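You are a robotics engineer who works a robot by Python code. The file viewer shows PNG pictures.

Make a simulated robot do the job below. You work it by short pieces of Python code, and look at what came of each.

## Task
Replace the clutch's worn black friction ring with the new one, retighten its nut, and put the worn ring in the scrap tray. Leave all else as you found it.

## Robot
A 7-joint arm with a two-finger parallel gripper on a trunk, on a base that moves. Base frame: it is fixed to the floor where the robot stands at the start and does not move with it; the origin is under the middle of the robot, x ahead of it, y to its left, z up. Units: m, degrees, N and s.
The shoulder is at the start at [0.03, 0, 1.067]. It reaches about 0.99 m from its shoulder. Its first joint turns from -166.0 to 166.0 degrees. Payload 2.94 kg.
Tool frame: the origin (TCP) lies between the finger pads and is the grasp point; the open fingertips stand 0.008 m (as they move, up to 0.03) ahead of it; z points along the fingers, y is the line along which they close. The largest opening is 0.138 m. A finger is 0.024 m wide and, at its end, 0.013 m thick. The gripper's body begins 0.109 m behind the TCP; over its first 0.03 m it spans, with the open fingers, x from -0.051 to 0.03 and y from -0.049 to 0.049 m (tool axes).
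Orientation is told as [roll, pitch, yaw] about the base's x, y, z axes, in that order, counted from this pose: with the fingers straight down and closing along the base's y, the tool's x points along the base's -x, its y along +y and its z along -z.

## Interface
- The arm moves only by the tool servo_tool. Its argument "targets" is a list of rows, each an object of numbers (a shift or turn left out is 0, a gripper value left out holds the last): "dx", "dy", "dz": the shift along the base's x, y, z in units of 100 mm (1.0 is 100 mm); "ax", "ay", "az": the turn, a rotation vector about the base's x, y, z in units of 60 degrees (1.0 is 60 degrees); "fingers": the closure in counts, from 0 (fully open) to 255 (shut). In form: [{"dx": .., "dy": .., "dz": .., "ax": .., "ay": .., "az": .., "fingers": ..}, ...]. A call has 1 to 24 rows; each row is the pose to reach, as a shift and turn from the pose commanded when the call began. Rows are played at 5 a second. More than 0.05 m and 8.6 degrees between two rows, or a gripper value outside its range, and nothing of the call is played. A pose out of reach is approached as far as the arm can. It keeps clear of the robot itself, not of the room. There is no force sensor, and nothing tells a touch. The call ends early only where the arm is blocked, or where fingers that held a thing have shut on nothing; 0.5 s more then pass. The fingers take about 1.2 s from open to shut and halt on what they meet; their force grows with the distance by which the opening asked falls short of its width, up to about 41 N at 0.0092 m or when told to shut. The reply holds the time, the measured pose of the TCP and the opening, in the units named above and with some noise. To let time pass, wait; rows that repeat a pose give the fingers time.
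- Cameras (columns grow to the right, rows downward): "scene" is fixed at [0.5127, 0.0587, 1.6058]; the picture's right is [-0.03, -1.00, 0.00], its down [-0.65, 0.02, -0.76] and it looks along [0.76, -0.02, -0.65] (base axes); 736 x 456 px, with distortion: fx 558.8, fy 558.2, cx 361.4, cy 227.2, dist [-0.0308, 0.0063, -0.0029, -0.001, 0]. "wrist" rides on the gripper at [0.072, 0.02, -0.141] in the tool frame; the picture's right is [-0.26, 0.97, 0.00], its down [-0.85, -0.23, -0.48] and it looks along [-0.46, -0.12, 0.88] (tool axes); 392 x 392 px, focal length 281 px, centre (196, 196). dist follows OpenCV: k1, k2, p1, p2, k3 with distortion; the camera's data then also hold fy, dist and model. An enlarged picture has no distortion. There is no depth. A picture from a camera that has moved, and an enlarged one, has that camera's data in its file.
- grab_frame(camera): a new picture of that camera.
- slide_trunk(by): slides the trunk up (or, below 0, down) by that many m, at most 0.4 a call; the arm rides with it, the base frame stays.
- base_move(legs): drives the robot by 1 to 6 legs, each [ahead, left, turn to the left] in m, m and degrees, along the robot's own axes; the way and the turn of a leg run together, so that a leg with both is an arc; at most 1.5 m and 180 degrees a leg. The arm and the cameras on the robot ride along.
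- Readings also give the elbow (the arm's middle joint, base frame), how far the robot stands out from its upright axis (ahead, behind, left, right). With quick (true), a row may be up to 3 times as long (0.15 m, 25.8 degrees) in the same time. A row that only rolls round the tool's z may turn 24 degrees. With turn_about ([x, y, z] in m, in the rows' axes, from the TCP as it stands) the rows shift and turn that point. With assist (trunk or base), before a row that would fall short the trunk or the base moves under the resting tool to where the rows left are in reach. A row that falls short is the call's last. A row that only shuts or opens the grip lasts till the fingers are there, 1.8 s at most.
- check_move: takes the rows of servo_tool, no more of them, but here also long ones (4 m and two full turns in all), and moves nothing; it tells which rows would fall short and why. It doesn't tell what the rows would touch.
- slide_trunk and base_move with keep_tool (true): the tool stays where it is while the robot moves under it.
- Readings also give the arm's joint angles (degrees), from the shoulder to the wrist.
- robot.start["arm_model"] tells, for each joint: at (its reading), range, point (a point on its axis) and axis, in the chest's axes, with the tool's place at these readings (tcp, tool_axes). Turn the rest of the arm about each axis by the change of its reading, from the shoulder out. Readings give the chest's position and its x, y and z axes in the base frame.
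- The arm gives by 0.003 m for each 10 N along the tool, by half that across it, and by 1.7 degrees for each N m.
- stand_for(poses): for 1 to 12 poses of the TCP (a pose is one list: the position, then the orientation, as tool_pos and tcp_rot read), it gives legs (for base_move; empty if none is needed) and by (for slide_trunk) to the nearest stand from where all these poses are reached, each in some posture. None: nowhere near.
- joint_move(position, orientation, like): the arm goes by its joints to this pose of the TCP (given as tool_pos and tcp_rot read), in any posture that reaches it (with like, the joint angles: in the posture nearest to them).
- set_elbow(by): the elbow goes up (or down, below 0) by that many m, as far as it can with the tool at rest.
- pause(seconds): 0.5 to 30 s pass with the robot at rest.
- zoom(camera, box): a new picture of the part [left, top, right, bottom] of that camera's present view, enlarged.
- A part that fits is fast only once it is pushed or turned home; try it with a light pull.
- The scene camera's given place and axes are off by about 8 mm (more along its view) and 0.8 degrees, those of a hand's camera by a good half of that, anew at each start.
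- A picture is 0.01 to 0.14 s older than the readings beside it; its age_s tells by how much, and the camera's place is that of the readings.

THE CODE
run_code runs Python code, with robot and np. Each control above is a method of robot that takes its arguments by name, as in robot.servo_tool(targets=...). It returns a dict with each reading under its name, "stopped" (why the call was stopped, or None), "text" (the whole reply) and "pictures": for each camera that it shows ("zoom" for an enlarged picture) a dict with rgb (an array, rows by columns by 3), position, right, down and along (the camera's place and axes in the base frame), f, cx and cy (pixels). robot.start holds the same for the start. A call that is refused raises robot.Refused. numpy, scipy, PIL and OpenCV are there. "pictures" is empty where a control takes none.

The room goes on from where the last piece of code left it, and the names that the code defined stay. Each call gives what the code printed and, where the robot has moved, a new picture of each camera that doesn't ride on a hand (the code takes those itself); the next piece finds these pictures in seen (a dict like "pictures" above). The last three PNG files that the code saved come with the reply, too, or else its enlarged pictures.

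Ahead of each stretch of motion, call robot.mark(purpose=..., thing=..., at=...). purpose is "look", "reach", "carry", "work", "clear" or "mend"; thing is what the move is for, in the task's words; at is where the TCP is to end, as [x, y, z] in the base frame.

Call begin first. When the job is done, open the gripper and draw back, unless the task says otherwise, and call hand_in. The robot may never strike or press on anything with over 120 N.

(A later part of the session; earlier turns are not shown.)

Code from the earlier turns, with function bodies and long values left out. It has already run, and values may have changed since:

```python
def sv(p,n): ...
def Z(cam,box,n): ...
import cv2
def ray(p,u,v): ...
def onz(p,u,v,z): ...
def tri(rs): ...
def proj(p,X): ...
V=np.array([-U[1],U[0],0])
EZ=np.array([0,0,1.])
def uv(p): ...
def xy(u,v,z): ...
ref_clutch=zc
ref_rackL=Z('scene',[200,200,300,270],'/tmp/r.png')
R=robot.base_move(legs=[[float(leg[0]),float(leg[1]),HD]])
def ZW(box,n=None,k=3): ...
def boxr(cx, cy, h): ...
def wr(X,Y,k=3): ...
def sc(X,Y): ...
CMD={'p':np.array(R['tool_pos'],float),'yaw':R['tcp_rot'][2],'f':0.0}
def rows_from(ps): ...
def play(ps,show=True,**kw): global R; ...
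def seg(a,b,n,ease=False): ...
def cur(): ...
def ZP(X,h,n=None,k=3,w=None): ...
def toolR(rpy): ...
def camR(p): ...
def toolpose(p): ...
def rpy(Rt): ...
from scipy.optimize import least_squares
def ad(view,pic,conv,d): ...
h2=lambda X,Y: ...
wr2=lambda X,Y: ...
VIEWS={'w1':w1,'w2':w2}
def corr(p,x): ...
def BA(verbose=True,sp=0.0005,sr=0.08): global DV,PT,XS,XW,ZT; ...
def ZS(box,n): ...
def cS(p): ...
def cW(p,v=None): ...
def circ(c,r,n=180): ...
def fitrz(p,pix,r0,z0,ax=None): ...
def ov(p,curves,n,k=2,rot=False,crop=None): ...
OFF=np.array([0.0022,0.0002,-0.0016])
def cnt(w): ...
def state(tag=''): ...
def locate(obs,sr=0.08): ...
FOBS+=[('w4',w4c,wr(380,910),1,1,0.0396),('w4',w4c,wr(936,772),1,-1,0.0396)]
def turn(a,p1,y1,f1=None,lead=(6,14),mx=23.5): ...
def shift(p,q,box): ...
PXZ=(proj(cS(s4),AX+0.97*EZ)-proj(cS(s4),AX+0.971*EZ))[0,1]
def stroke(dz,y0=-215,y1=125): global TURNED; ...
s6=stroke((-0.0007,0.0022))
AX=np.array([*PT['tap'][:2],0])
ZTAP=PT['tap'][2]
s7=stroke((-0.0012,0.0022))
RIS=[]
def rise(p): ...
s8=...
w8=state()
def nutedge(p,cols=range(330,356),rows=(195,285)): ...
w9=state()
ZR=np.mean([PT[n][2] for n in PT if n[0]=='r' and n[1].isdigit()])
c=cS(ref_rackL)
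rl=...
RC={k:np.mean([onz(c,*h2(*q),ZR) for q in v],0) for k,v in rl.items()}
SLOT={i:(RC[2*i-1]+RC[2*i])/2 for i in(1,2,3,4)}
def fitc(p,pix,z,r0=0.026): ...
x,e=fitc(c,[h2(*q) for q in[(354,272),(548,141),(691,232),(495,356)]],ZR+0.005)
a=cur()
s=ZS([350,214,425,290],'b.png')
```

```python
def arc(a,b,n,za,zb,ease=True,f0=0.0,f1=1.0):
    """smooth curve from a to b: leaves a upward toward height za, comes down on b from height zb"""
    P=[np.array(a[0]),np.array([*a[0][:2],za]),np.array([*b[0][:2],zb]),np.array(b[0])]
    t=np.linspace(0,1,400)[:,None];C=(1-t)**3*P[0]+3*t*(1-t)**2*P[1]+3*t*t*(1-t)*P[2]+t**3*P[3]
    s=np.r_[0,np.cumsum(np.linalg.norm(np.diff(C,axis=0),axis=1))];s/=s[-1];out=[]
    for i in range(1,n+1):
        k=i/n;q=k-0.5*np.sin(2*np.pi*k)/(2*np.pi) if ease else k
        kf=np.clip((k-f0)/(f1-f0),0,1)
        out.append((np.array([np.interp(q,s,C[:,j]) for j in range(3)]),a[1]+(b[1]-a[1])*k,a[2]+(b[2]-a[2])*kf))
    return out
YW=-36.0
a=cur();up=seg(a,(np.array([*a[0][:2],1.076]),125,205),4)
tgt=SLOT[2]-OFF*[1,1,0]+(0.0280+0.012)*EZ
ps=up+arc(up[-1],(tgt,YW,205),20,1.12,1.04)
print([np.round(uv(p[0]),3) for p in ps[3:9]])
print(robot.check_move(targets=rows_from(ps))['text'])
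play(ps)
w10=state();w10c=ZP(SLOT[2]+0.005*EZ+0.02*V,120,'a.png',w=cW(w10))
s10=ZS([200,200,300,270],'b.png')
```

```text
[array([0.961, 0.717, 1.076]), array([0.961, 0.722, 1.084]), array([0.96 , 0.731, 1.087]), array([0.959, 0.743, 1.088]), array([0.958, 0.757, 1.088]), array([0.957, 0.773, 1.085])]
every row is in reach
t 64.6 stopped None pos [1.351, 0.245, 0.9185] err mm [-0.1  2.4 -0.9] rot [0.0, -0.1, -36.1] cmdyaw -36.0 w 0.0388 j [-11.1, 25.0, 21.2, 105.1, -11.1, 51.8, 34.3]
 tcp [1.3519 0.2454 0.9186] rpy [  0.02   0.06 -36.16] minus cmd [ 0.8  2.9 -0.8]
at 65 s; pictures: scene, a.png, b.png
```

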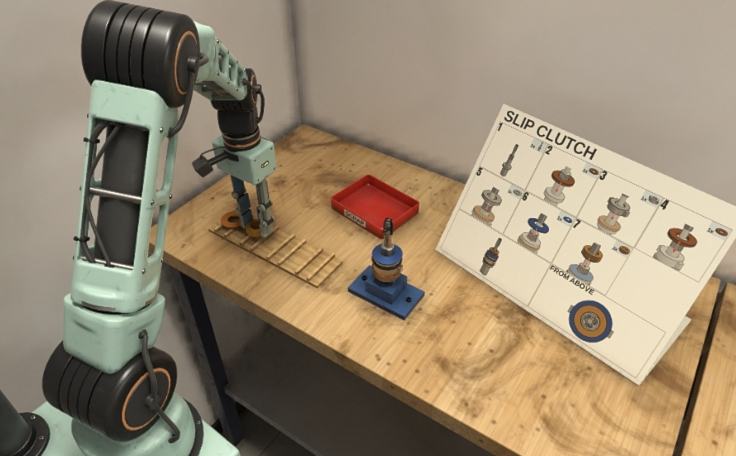

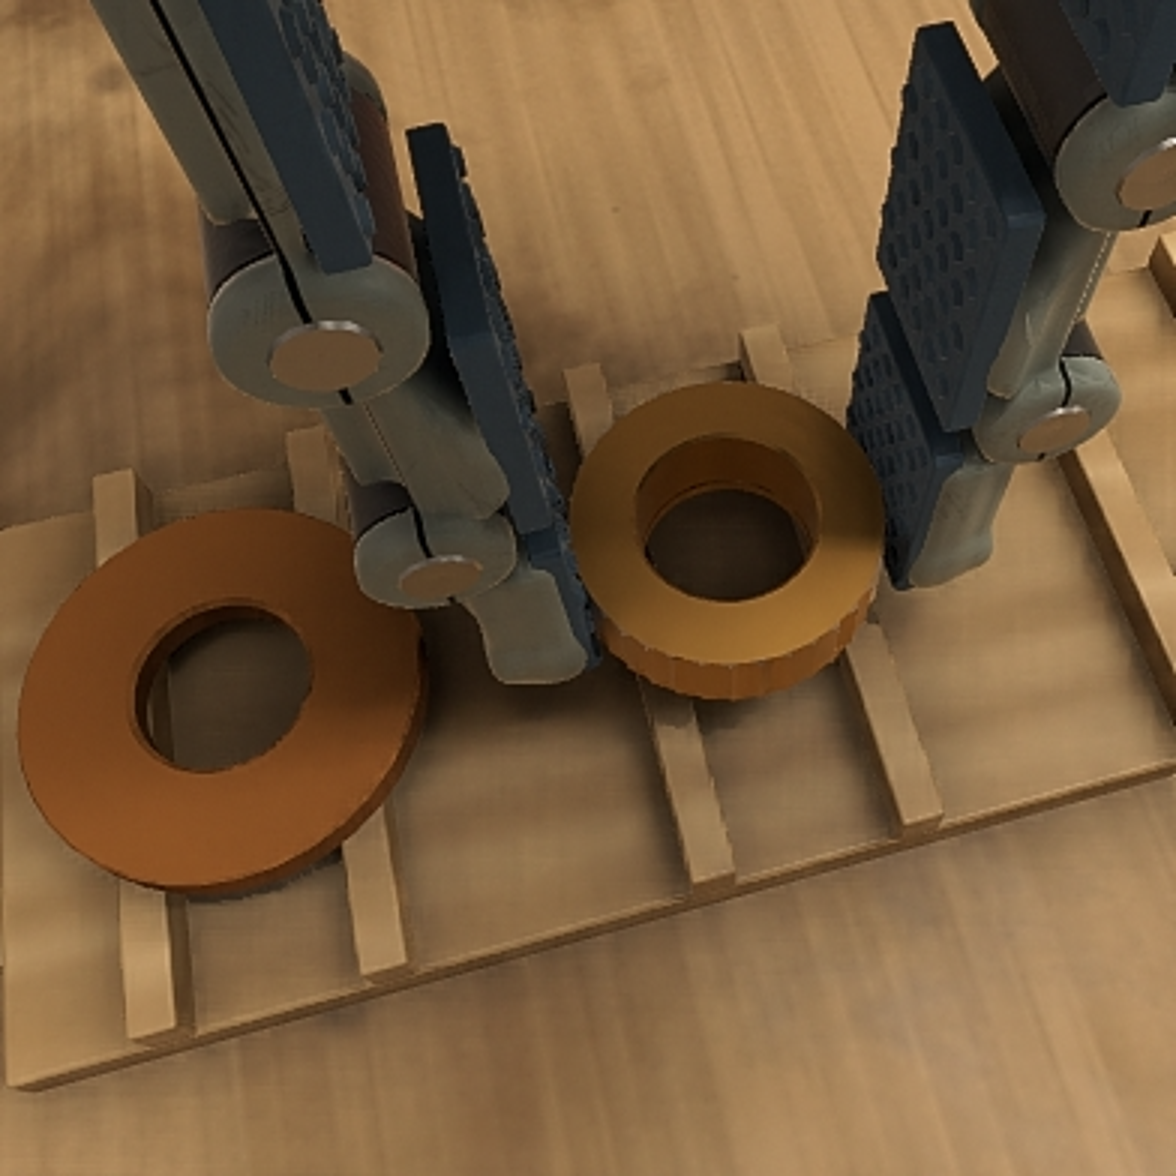

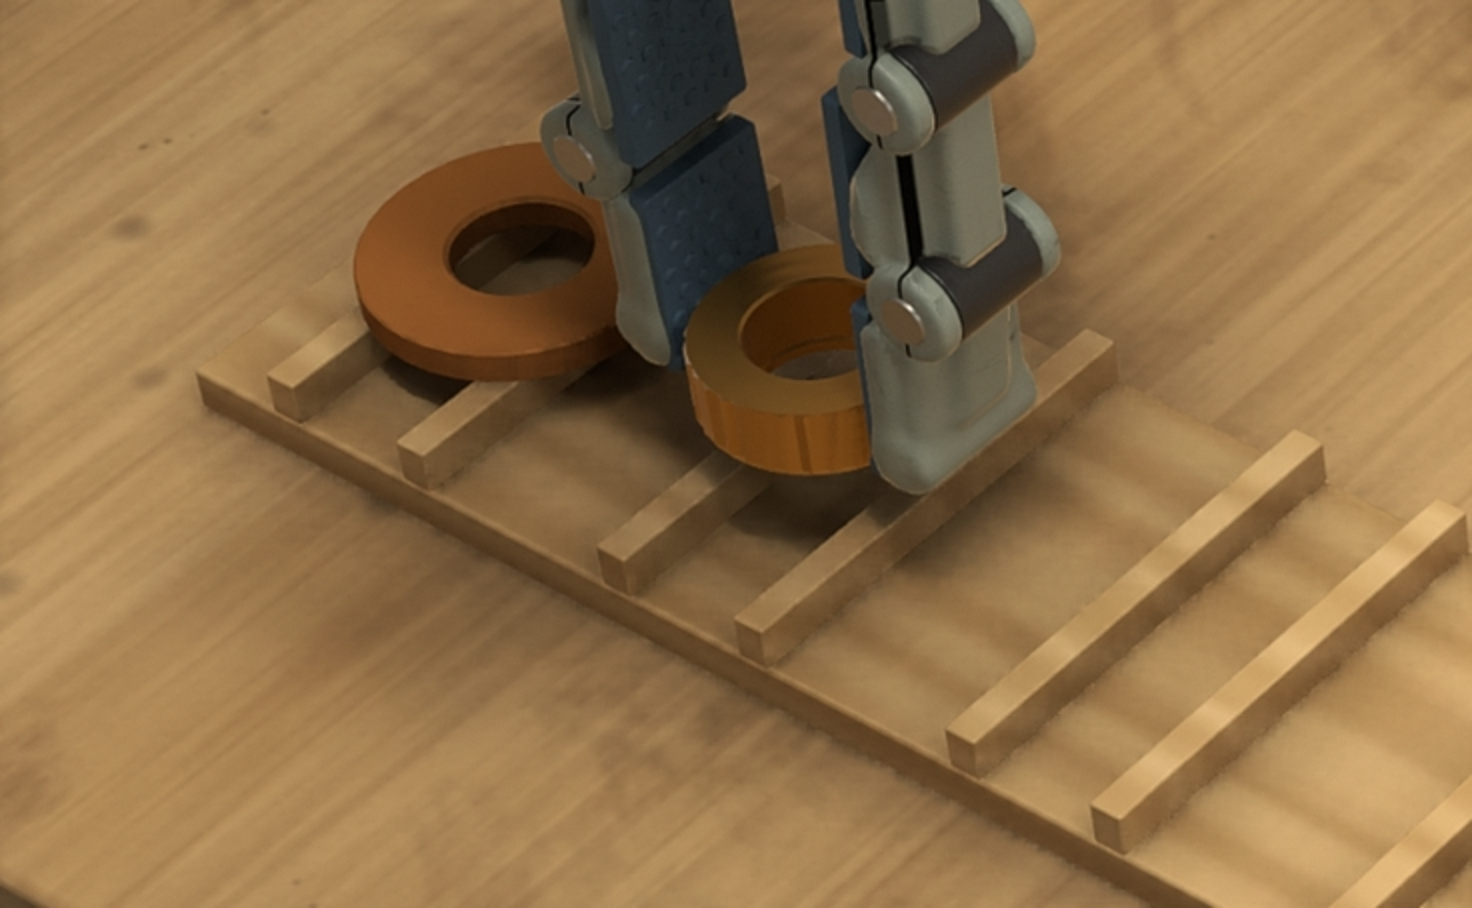

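```python
VIEWS['w10']=w10
for k in(1,2,3,4): ad('S',ref_rackL,h2,dict(zip(['r%d%s'%(k,s) for s in('FL','FR','BR','BL')],rl[k])))
ad('w10',w10c,wr,{'r1FL':(127,1038),'r1FR':(175,1028),'r1BL':(93,476),'r1BR':(134,469),'r2FL':(361,976),'r2FR':(407,964),'r3FL':(692,884),'r3FR':(735,873),'r3BL':(565,370),'r3BR':(601,363),'r4FL':(903,826),'r4FR':(944,815),'r4BL':(741,331),'r4BR':(776,324)})
FOBS+=[('w10',w10c,wr(603,660),1,1,0.0396),('w10',w10c,wr(895,590),1,-1,0.0396)]
BA(False,sp=0.0008)
AX=np.array([*PT['tap'][:2],0]);ZTAP=PT['tap'][2]
print({n:round(PT[n][2],4) for n in PT if n[0]=='r' and n[1].isdigit()})
ZR=np.mean([PT[n][2] for n in PT if n[0]=='r' and n[1].isdigit()])
c=cS(ref_rackL);RC={k:np.mean([onz(c,*h2(*q),ZR) for q in v],0) for k,v in rl.items()}
RC[8]=np.mean([PT['r8'+s] for s in('FL','FR','BL','BR')],0);RC[7]=(PT['r7FL']+PT['r7BR'])/2
SLOT={i:(RC[2*i-1]+RC[2*i])/2 for i in(1,2,3,4)}
for i in SLOT: SLOT[i][2]=ZR;print(i,SLOT[i],uv(SLOT[i]))
def fit3(obs,X0,r0,fix=False):
    f=lambda x:[np.linalg.norm((onz(p,*q,x[2]))[:2]-x[:2])-x[3] for p,qs in obs for q in qs]+([10*(x[3]-r0)] if fix else [])
    s=least_squares(f,[*X0,r0],x_scale=0.001);print('circle',s.x,'uv',uv(s.x),np.round(s.fun*1000,2));return s.x
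n_=fit3([(cW(w10c,'w10'),[wr(*q) for q in[(571,530),(728,381),(884,520),(728,664)]]),(cS(s10),[h2(*q) for q in[(685,345),(820,245),(810,416)]])],SLOT[2]+0.024*EZ,0.02)
g_=fit3([(cW(w10c,'w10'),[wr(*q) for q in[(19,720),(250,508),(421,650),(200,888)]]),(cS(ref_rackL),[h2(*q) for q in[(354,272),(548,141),(691,232),(495,356)]])],SLOT[1]+0.005*EZ,0.026)
print('nut bottom - slot',(n_[:3]-0.012*EZ-SLOT[2])*1000,'nut top - cmd',(n_[:3]-CMD['p'])*1000)
```

```text
cost 54.70967018758839 XS [ -0.8958 -14.3135   0.8584] [-0.2915 -0.1234  0.1184] XW [-1.7273 -5.903   0.5784] [ 0.2444  0.0954 -0.1401] hw,dw 0.011866806107320518 0.0002389041308137947 ZT {0.0396: np.float64(0.024705030377539395), 0.0616: np.float64(0.02349109287340246), 0.0892: np.float64(0.019533637206081037)}
tap [1.2019 0.0005 1.0389] sd [0.421  0.4059 3.6434]
[(('bFL', 'w1'), array([-0. , -2.1])), (('rFR', 'w1'), array([2. , 1.4])), (('kFL', 'w1'), array([-1.1, -2. ])), (('fing', 'w10', 0), array([ 2.5, -1.4]))]
{'w1': array([ 0.71, -0.17,  0.32]), 'w2': array([-0.6 , -0.08, -0.18]), 'w3': array([-0.03,  0.57, -0.12]), 'w4': array([-0.41, -0.06, -0.31]), 'w10': array([ 0.19, -0.26,  0.15])}
{'r1BL': np.float64(0.8801), 'r1BR': np.float64(0.8804), 'r1FL': np.float64(0.8792), 'r1FR': np.float64(0.88), 'r2FL': np.float64(0.8803), 'r2FR': np.float64(0.8806), 'r3BL': np.float64(0.8808), 'r3BR': np.float64(0.8808), 'r3FL': np.float64(0.88), 'r3FR': np.float64(0.8804), 'r4BL': np.float64(0.8805), 'r4BR': np.float64(0.8808), 'r4FL': np.float64(0.8801), 'r4FR': np.float64(0.8803), 'r5FL': np.float64(0.8797), 'r5FR': np.float64(0.8796), 'r6BL': np.float64(0.8798), 'r6BR': np.float64(0.8796), 'r6FL': np.float64(0.8797), 'r6FR': np.float64(0.8798), 'r7BR': np.float64(0.8795), 'r7FL': np.float64(0.8794), 'r7FR': np.float64(0.8796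), 'r8BL': np.float64(0.8801), 'r8BR': np.float64(0.8797), 'r8FL': np.float64(0.8796), 'r8FR': np.float64(0.8795)}
1 [1.3934 0.2992 0.88  ] [0.9384 1.0726 0.88  ]
2 [1.3525 0.2427 0.88  ] [0.9394 1.0029 0.88  ]
3 [1.3115 0.1859 0.88  ] [0.9404 0.9329 0.88  ]
4 [1.2707 0.1295 0.88  ] [0.9415 0.8633 0.88  ]
Traceback (most recent call last):
  File "code29", line 17, in <module>
    n_=fit3([(cW(w10c,'w10'),[wr(*q) for q in[(571,530),(728,381),(884,520),(728,664)]]),(cS(s10),[h2(*q) for q in[(685,345),(820,245),(810,416)]])],SLOT[2]+0.024*EZ,0.02)
  File "code29", line 16, in fit3
    s=least_squares(f,[*X0,r0],x_scale=0.001);print('circle',s.x,'uv',uv(s.x),np.round(s.fun*1000,2));return s.x
                                                                      ~~^^^^^
  File "code7", line 4, in uv
    def uv(p): return np.array([np.dot(p,U),np.dot(p,V),p[2]])
                                ~~~~~~^^^^^
ValueError: shapes (4,) and (3,) not aligned: 4 (dim 0) != 3 (dim 0)
at 65 s; pictures: none, as the robot has not moved
```

```python
def fit3(obs,X0,r0,fix=False):
    f=lambda x:[np.linalg.norm((onz(p,*q,x[2]))[:2]-x[:2])-x[3] for p,qs in obs for q in qs]+([10*(x[3]-r0)] if fix else [])
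    s=least_squares(f,[*X0,r0],x_scale=0.001,gtol=1e-14);print('circle',s.x,'uv',uv(s.x[:3]),np.round(s.fun*1000,2));return s.x
n_=fit3([(cW(w10c,'w10'),[wr(*q) for q in[(571,530),(728,381),(884,520),(728,664)]]),(cS(s10),[h2(*q) for q in[(685,345),(820,245),(810,416)]])],SLOT[2]+0.024*EZ,0.02)
g_=fit3([(cW(w10c,'w10'),[wr(*q) for q in[(19,720),(250,508),(421,650),(200,888)]]),(cS(ref_rackL),[h2(*q) for q in[(354,272),(548,141),(691,232),(495,356)]])],SLOT[1]+0.005*EZ,0.026)
print('nut bottom - slot',(n_[:3]-0.012*EZ-SLOT[2])*1000,'nut top - cmd',(n_[:3]-CMD['p'])*1000)
```

```text
circle [1.3513 0.2457 0.9042 0.0197] uv [0.9366 1.0046 0.9042] [-0.28  0.13 -0.24 -0.06  0.21  0.08  0.16]
circle [1.3928 0.2991 0.8867 0.026 ] uv [0.9379 1.0721 0.8867] [-0.17 -0.16 -0.22  0.27 -0.14  0.19  0.22 -0.01]
nut bottom - slot [-1.204   3.049  12.2448] nut top - cmd [  0.1793   3.1473 -15.1524]
at 65 s; pictures: none, as the robot has not moved
```

```python
RING=g_[:3].copy()
a=cur();b=a[0]+np.array([0.0012,-0.0030,-0.0124]);NUTPUT=b.copy()
play([(a[0]+np.array([0.001,-0.0025,-0.007]),YW,205),(b+0.001*EZ,YW,205),(b,YW,205)])
robot.mark(purpose='clear',thing='clutch nut',at=[float(x) for x in b+0.03*EZ])
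play([(b,YW,cnt(0.050))])
w11=state();w11c=ZP(SLOT[2]+0.012*EZ,60,'c.png',k=2,w=cW(w11))
OFF=np.array([0.0020,0.0006,-0.0012])
g=AX+0.983*EZ-OFF
robot.mark(purpose='reach',thing='blue spring washer',at=[float(x) for x in g+OFF])
a=cur();up=[(a[0]+0.008*EZ,YW,a[2]),(a[0]+0.028*EZ,YW,a[2])]
top=(np.array([*g[:2],1.075]),YW,cnt(0.064))
ps=up+arc(up[-1],top,11,1.06,1.13,ease=True)+seg(top,(g,YW,top[2]),5,True)
print([np.round(uv(p[0]),3) for p in ps[8:14]])
play(ps)
w12=state();w12c=ZP(AX+0.975*EZ,85,'a.png',w=cW(w12))
s12=ZS([350,214,425,290],'b.png')
```

```text
t 65.5 stopped None pos [1.3523, 0.2408, 0.9094] err mm [-0.   1.2  2.4] rot [0.0, 0.1, -36.1] cmdyaw -36.0 w 0.0388 j [-9.7, 26.6, 22.5, 104.9, -12.6, 51.1, 34.9]
t 66.1 stopped None pos [1.3529, 0.2406, 0.9043] err mm [ 0.6  1.  -2.7] rot [0.0, 0.1, -36.1] cmdyaw -36.0 w 0.0499 j [-9.8, 26.8, 22.3, 105.2, -12.8, 50.6, 35.0]
 tcp [1.3534 0.2429 0.9049] rpy [  0.09   0.08 -36.09] minus cmd [ 1.1  3.4 -2.1]
[array([0.955, 0.817, 1.085]), array([0.958, 0.778, 1.093]), array([0.96 , 0.748, 1.094]), array([0.961, 0.726, 1.089]), array([0.962, 0.717, 1.075]), array([0.962, 0.717, 1.065])]
t 70.1 stopped None pos [1.199, 0.0, 0.9819] err mm [-0.9  0.1 -2.3] rot [-0.1, -0.2, -35.9] cmdyaw -36.0 w 0.0646 j [17.0, 16.8, 10.7, 103.7, -3.7, 59.7, -8.2]
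 tcp [1.1993 0.0024 0.9823] rpy [ -0.03   0.04 -35.92] minus cmd [-0.6  2.5 -1.9]
at 70 s; pictures: scene, c.png, a.png, b.png
```

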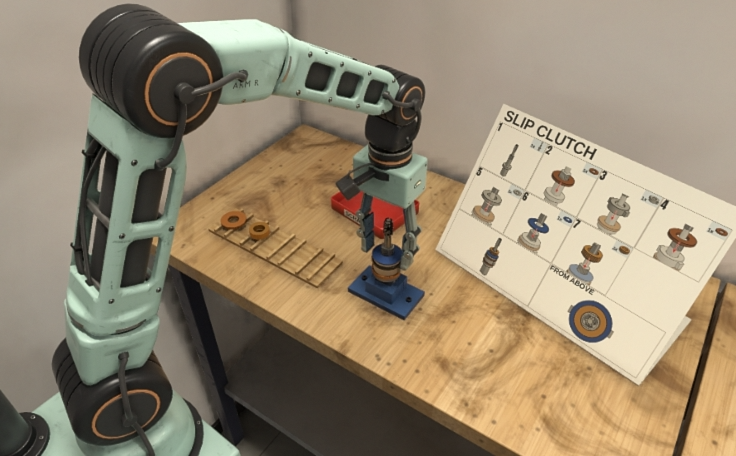

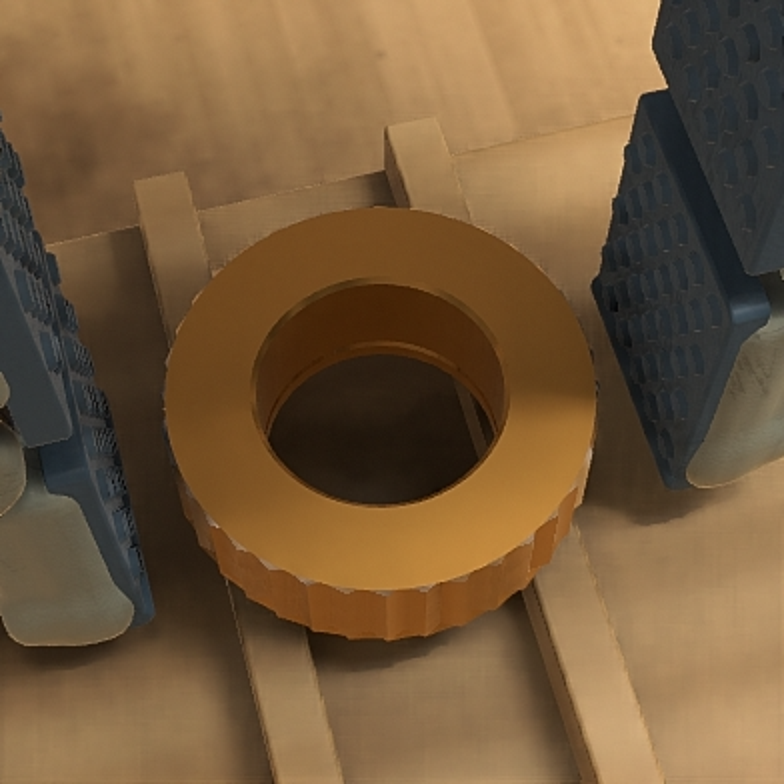

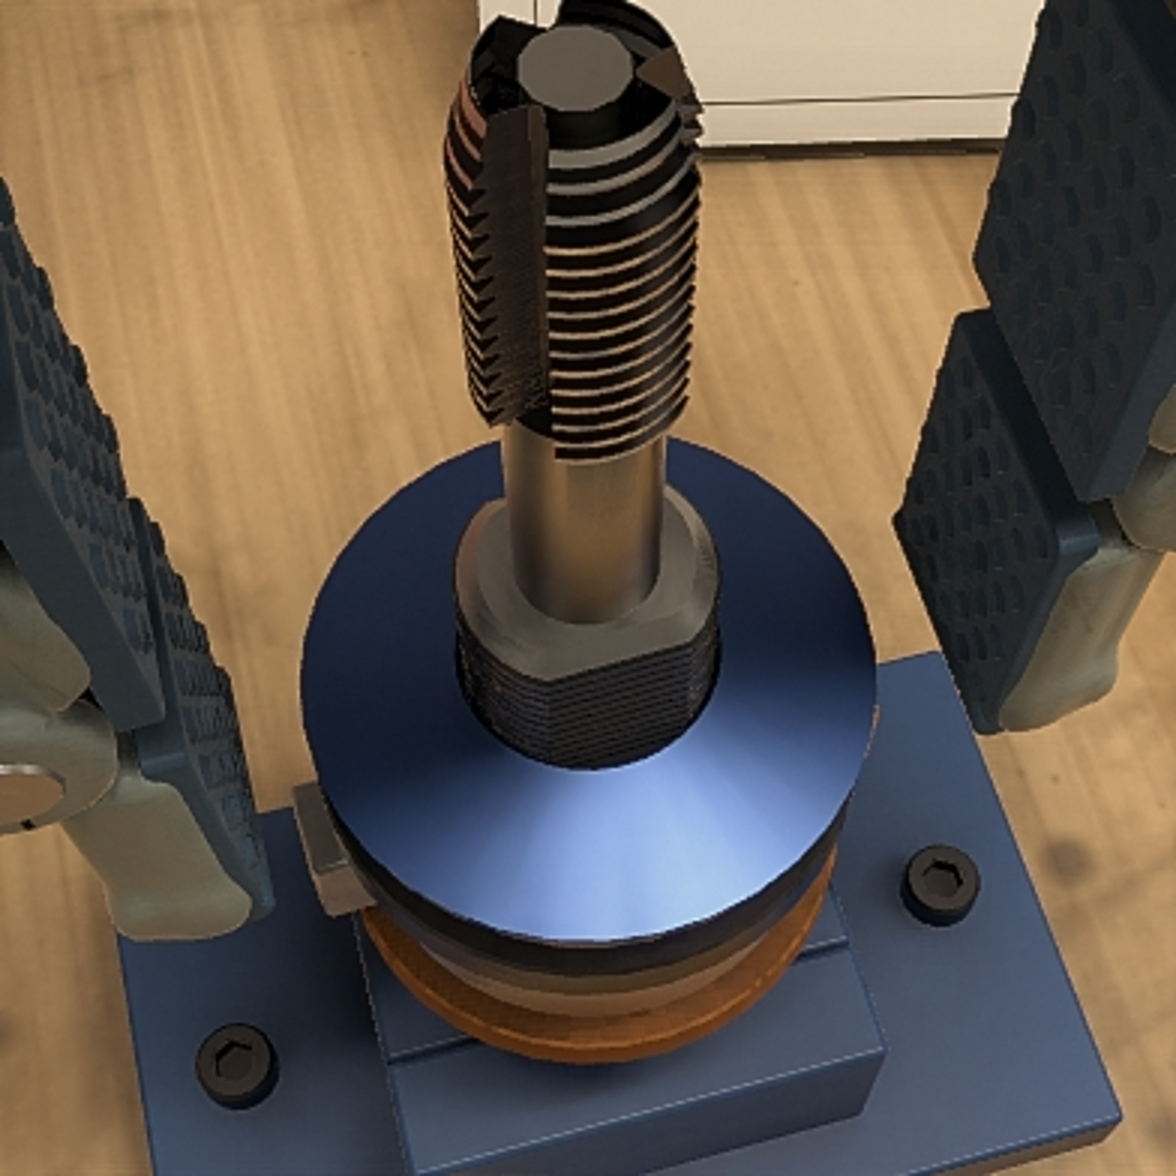

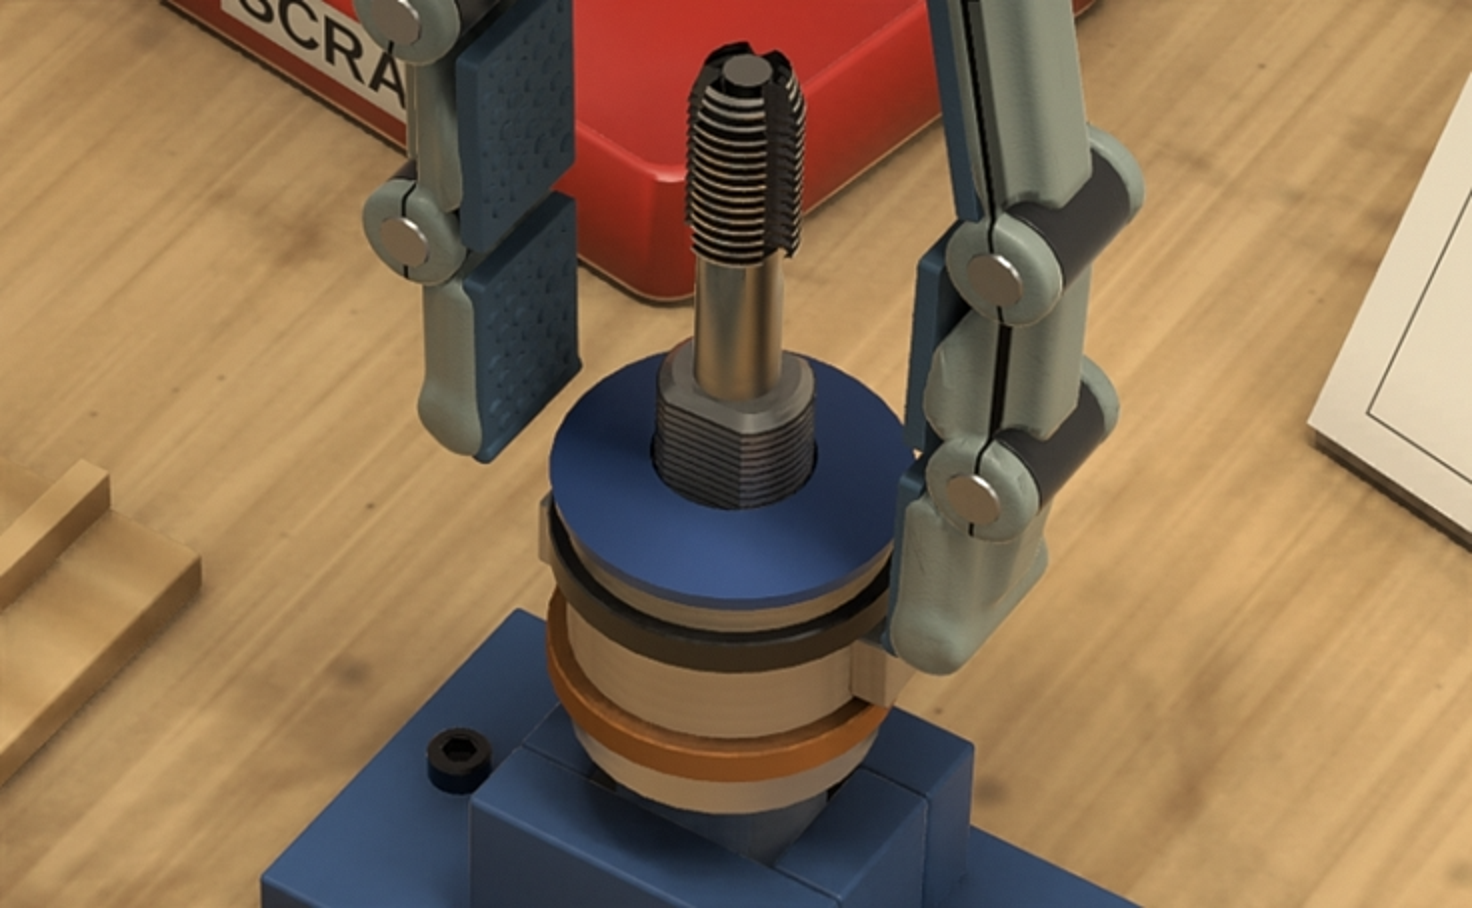

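```python
import time
def state(tag=''):
    time.sleep(0.5)
    w=robot.grab_frame(camera='wrist')['pictures']['wrist'];a,b=toolpose(w)
    print(tag,'tcp',a,'rpy',np.round(rpy(b),2),'minus cmd',np.round((a-CMD['p'])*1000,1));return w
d12=locate([(w12c,'boltL',wr(236,1063)),(w12c,'boltR',wr(942,880)),(w12c,'bFR',wr(1122,1117)),(w12c,'bBR',wr(941,651)),(w12c,'kFR',wr(885,1046))])
c=corr(corr(w12c,d12),XW)
print('tap',tri([ray(c,*wr(575,68)),ray(cS(s12),*h2(746,70))]),AX)
b_=fit3([(c,[wr(*q) for q in[(301,690),(876,690),(590,942),(400,492),(780,490)]]),(cS(s12),[h2(*q) for q in[(550,468),(735,600),(620,370),(850,375)]])],AX+0.964*EZ,0.026)
w13=state();w13c=ZP(AX+0.975*EZ,85,'a.png',w=cW(w12));s13=ZS([350,214,425,290],None)
print(shift(w12c,w13c,(150,150,250,300)),shift(s12,s13,(190,90,290,230)))
```

```text
located tcp [1.2003 0.0011 0.9835] [  0.01  -0.08 -35.92] minus cmd [ 0.41  1.2  -0.71] minus axis [-1.59  0.6 ] res [ 0.3  1.5  0.2  0.9  0.8  0.2  1.2  0.3 -2.5 -2.6]
tap (array([1.2014, 0.001 , 1.0395]), [np.float64(3.10767874100647e-06), np.float64(3.107678741222867e-06)]) [1.2019 0.0005 0.    ]
circle [1.2019 0.0006 0.9652 0.026 ] uv [0.9633 0.7187 0.9652] [-0.02 -0.14  0.17 -0.09 -0.   -0.06  0.   -0.03  0.18]
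 tcp [1.1993 0.0024 0.9823] rpy [ -0.03   0.04 -35.92] minus cmd [-0.6  2.5 -1.9]
(array([0., 0.]), 1.0) (array([0., 0.]), 1.0)
at 70 s; pictures: a.png
```

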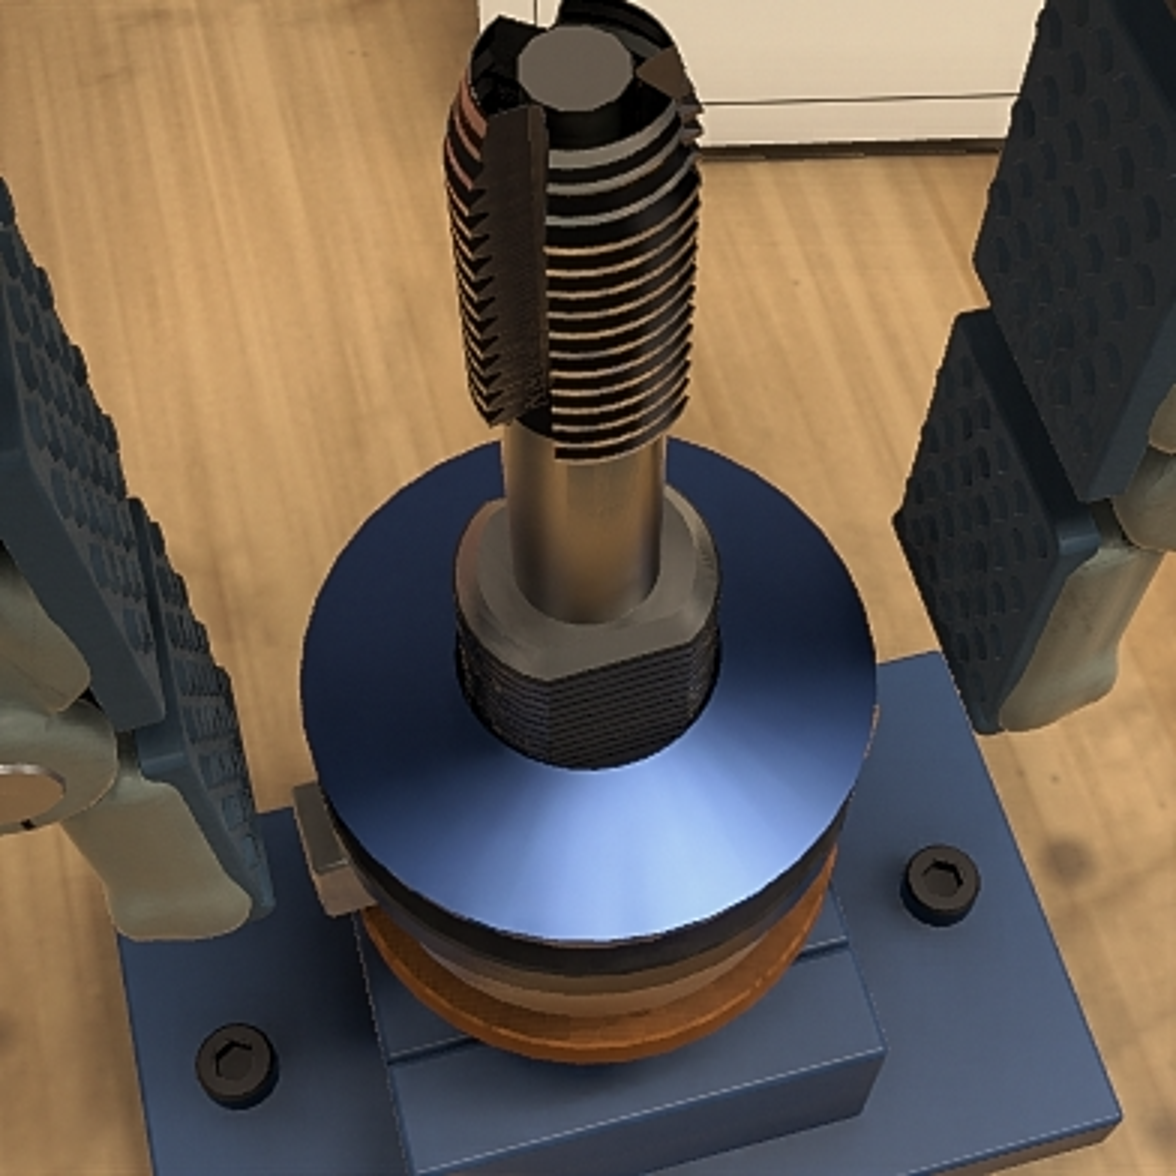

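```python
OFF=np.array([0.0004,0.0012,-0.0009])
g=CMD['p']+np.array([0.0015,-0.0005,0]);WASH_G=g.copy();fw=cnt(0.044)
play([(g,YW,cnt(0.058)),(g,YW,fw)])
w14=state();w14c=ZP(AX+0.975*EZ,85,'c.png',w=cW(w14));s14=ZS([350,214,425,290],None)
assert 0.047<R['grip_width']<0.054
robot.mark(purpose='carry',thing='blue spring washer',at=[float(x) for x in SLOT[4]+0.021*EZ])
play([(g+z*EZ,YW,fw) for z in(0.002,0.007,0.015,0.026)])
w15=state();w15c=ZP(AX+1.0*EZ,85,'a.png',w=cW(w15));s15=ZS([350,214,425,290],'b.png')
```

```text
t 71.2 stopped None pos [1.2005, -0.0003, 0.9811] err mm [-0.9  0.3 -3.1] rot [-0.2, -0.2, -35.9] cmdyaw -36.0 w 0.0519 j [16.7, 17.3, 10.7, 103.2, -3.8, 59.7, -7.9]
 tcp [1.2029 0.0009 0.9808] rpy [ -0.08   0.   -35.89] minus cmd [ 1.5  1.4 -3.4]
t 72.5 stopped None pos [1.2021, -0.0002, 1.0089] err mm [ 0.7  0.4 -1.3] rot [-0.1, -0.2, -35.9] cmdyaw -36.0 w 0.0519 j [16.7, 15.8, 10.8, 100.7, -3.4, 63.7, -8.2]
 tcp [1.2035 0.0009 1.0089] rpy [ -0.16  -0.01 -35.9 ] minus cmd [ 2.1  1.4 -1.3]
at 72 s; pictures: scene, c.png, a.png, b.png
```

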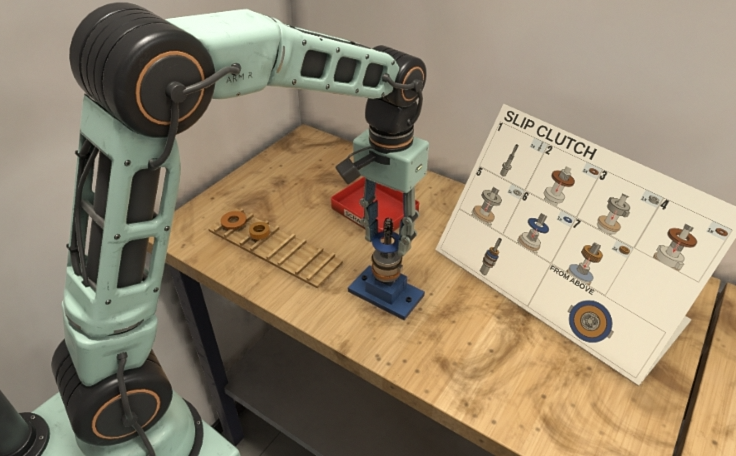

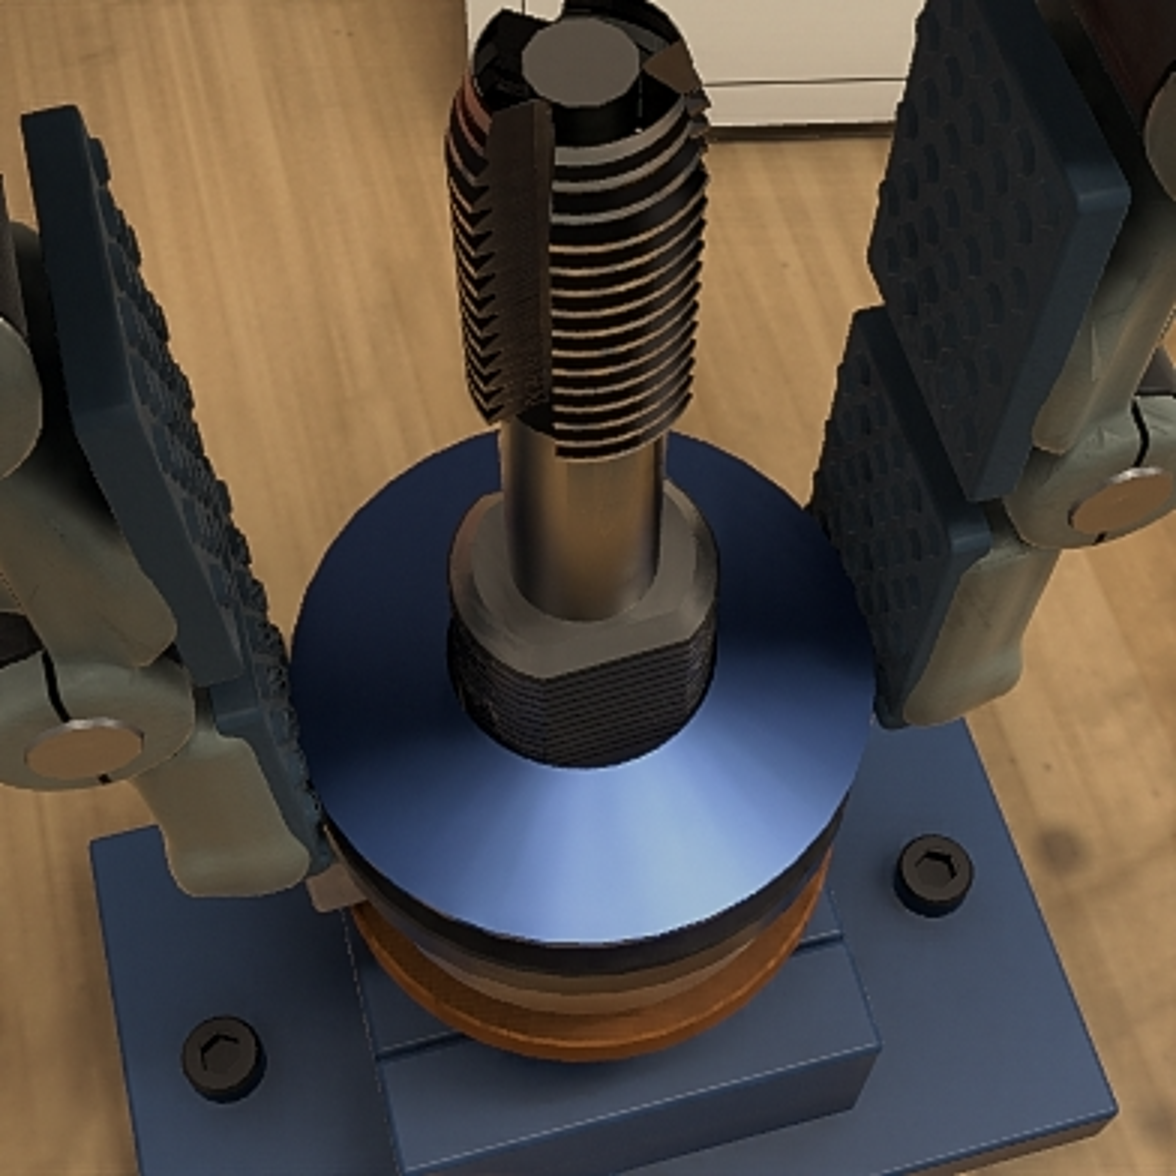

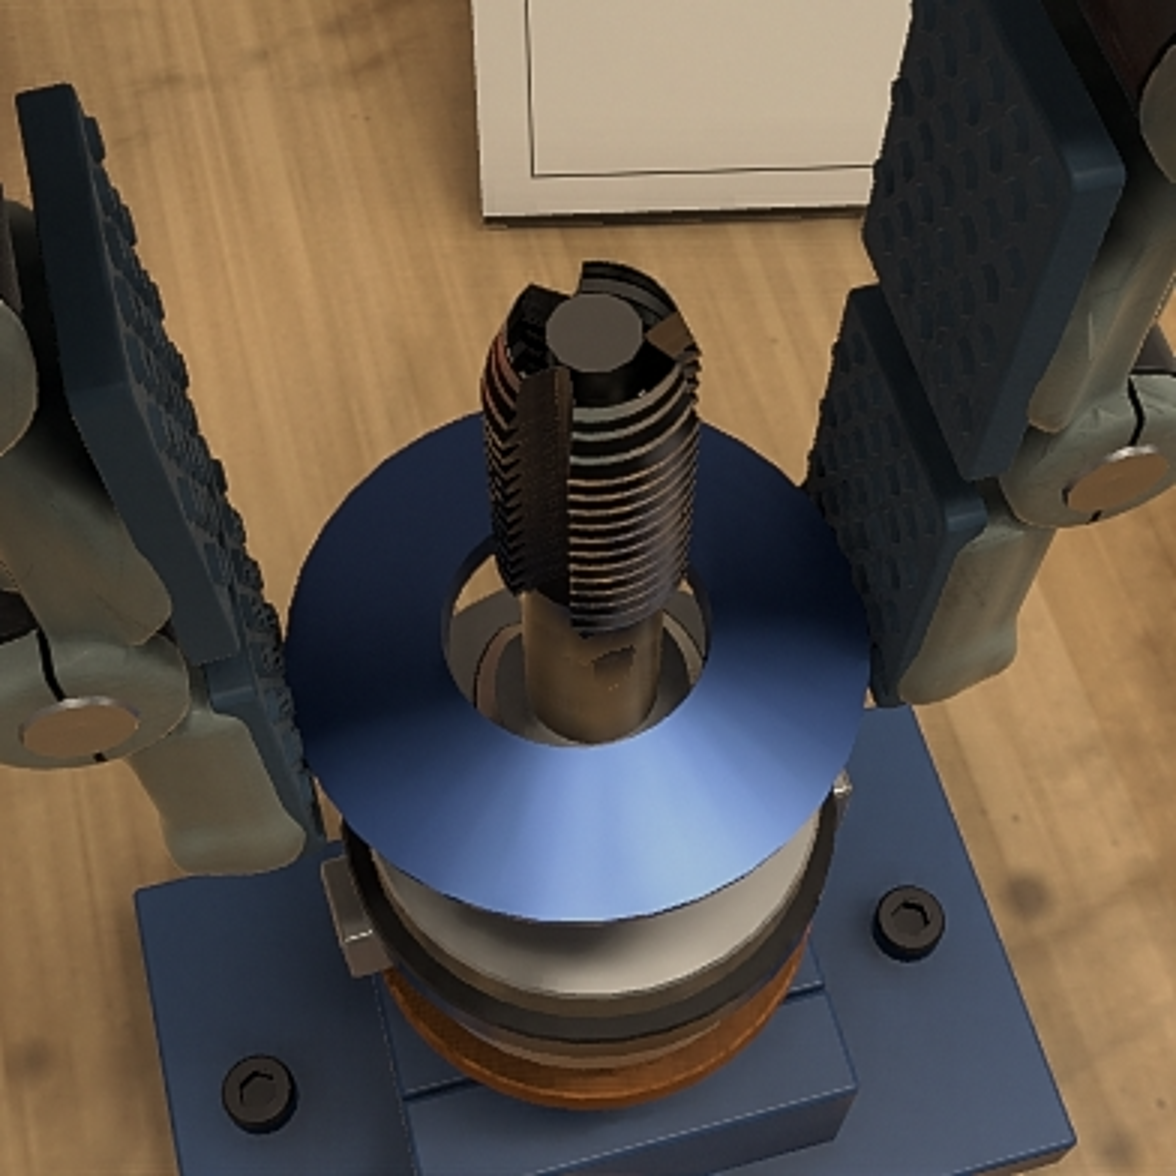

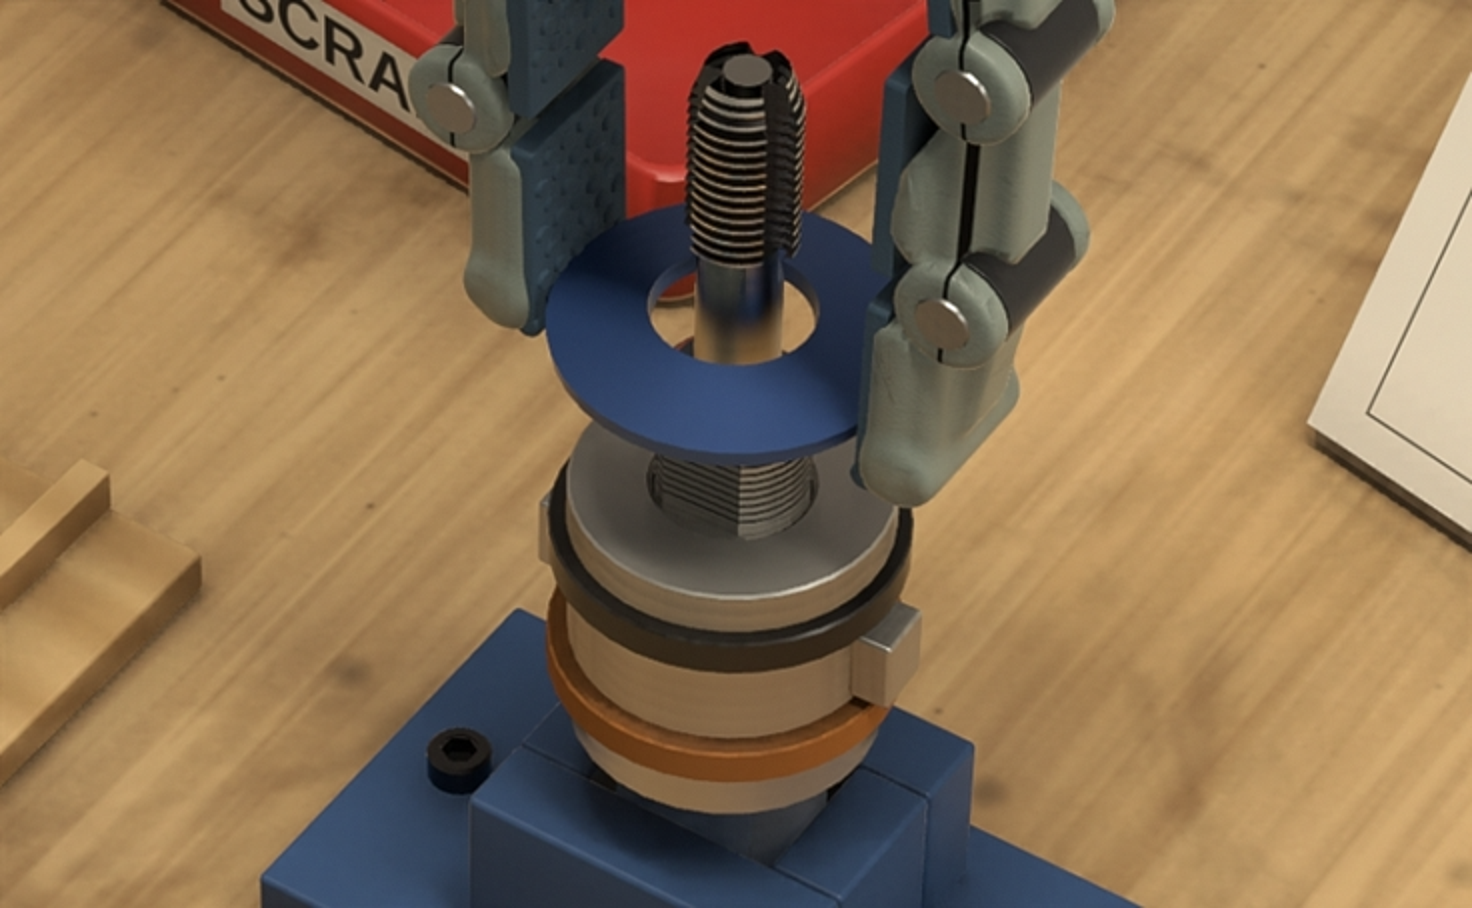

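```python
d15=locate([(w15c,'boltL',wr(258,1090)),(w15c,'boltR',wr(911,918)),(w15c,'bFR',wr(1076,1140)),(w15c,'bBL',wr(134,892)),(w15c,'bBR',wr(910,706))])
d14=locate([(w14c,'boltL',wr(221,1056)),(w14c,'boltR',wr(936,871)),(w14c,'bFR',wr(1118,1110)),(w14c,'bBL',wr(89,843))])
c=corr(corr(w15c,d15),XW)
b_=fit3([(c,[wr(*q) for q in[(284,665),(870,665),(580,921),(380,466),(780,466)]]),(cS(s15),[h2(*q) for q in[(546,320),(735,453),(620,222),(850,229)]])],AX+0.99*EZ,0.026)
WOFF=b_[:3]-toolpose(corr(w15c,d15))[0];print('washer top edge - tcp',WOFF*1000, 'minus cmd',(b_[:3]-CMD['p'])*1000)
a=cur();up=seg(a,(np.array([*a[0][:2],1.074]),YW,fw),4)
OFFR=np.array([0.0007,0.0022,-0.0010])
tgt=SLOT[4]-0.001*V+(0.0018+0.010)*EZ-WOFF-OFFR
ps=up+arc(up[-1],(tgt,YW,fw),11,1.125,1.07)
print([np.round(uv(p[0]),3) for p in ps[3:11]])
play(ps)
w16=state();w16c=ZP(SLOT[4]+0.005*EZ,85,'a.png',w=cW(w16))
s16=ZS([250,220,350,295],'b.png')
```

```text
located tcp [1.2049 0.0004 1.0089] [ -0.2   -0.12 -35.88] minus cmd [ 3.53  1.01 -1.3 ] minus axis [ 3.03 -0.09] res [-0.8 -0.7  0.6 -1.8  0.7 -2.5 -1.6  0.3  1.2  5.1]
located tcp [ 1.2037 -0.0004  0.9816] [ -0.08  -0.04 -35.96] minus cmd [  2.28   0.14 -28.56] minus axis [ 1.78 -0.96] res [-0.   0.3  0.3  1.  -0.  -1.3 -0.3  0.4]
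circle [1.2036 0.0012 0.9917 0.0261] uv [0.9643 0.7203 0.9917] [ 0.06 -0.11  0.02 -0.09  0.15 -0.06  0.02  0.06 -0.06]
washer top edge - tcp [ -1.3587   0.7734 -17.2268] minus cmd [  2.1696   1.784  -18.5276]
[array([0.964, 0.718, 1.074]), array([0.963, 0.721, 1.086]), array([0.961, 0.736, 1.092]), array([0.958, 0.758, 1.088]), array([0.954, 0.784, 1.075]), array([0.951, 0.81 , 1.051]), array([0.948, 0.832, 1.022]), array([0.946, 0.847, 0.991])]
t 75.9 stopped None pos [1.2725, 0.1271, 0.9087] err mm [ 1.7  1.4 -1.3] rot [-0.1, -0.2, -35.9] cmdyaw -36.0 w 0.0519 j [4.7, 20.8, 18.2, 112.9, -8.8, 47.5, 15.1]
 tcp [1.2733 0.1277 0.9099] rpy [ -0.25  -0.08 -35.91] minus cmd [ 2.5  1.9 -0.1]
at 76 s; pictures: scene, a.png, b.png
```

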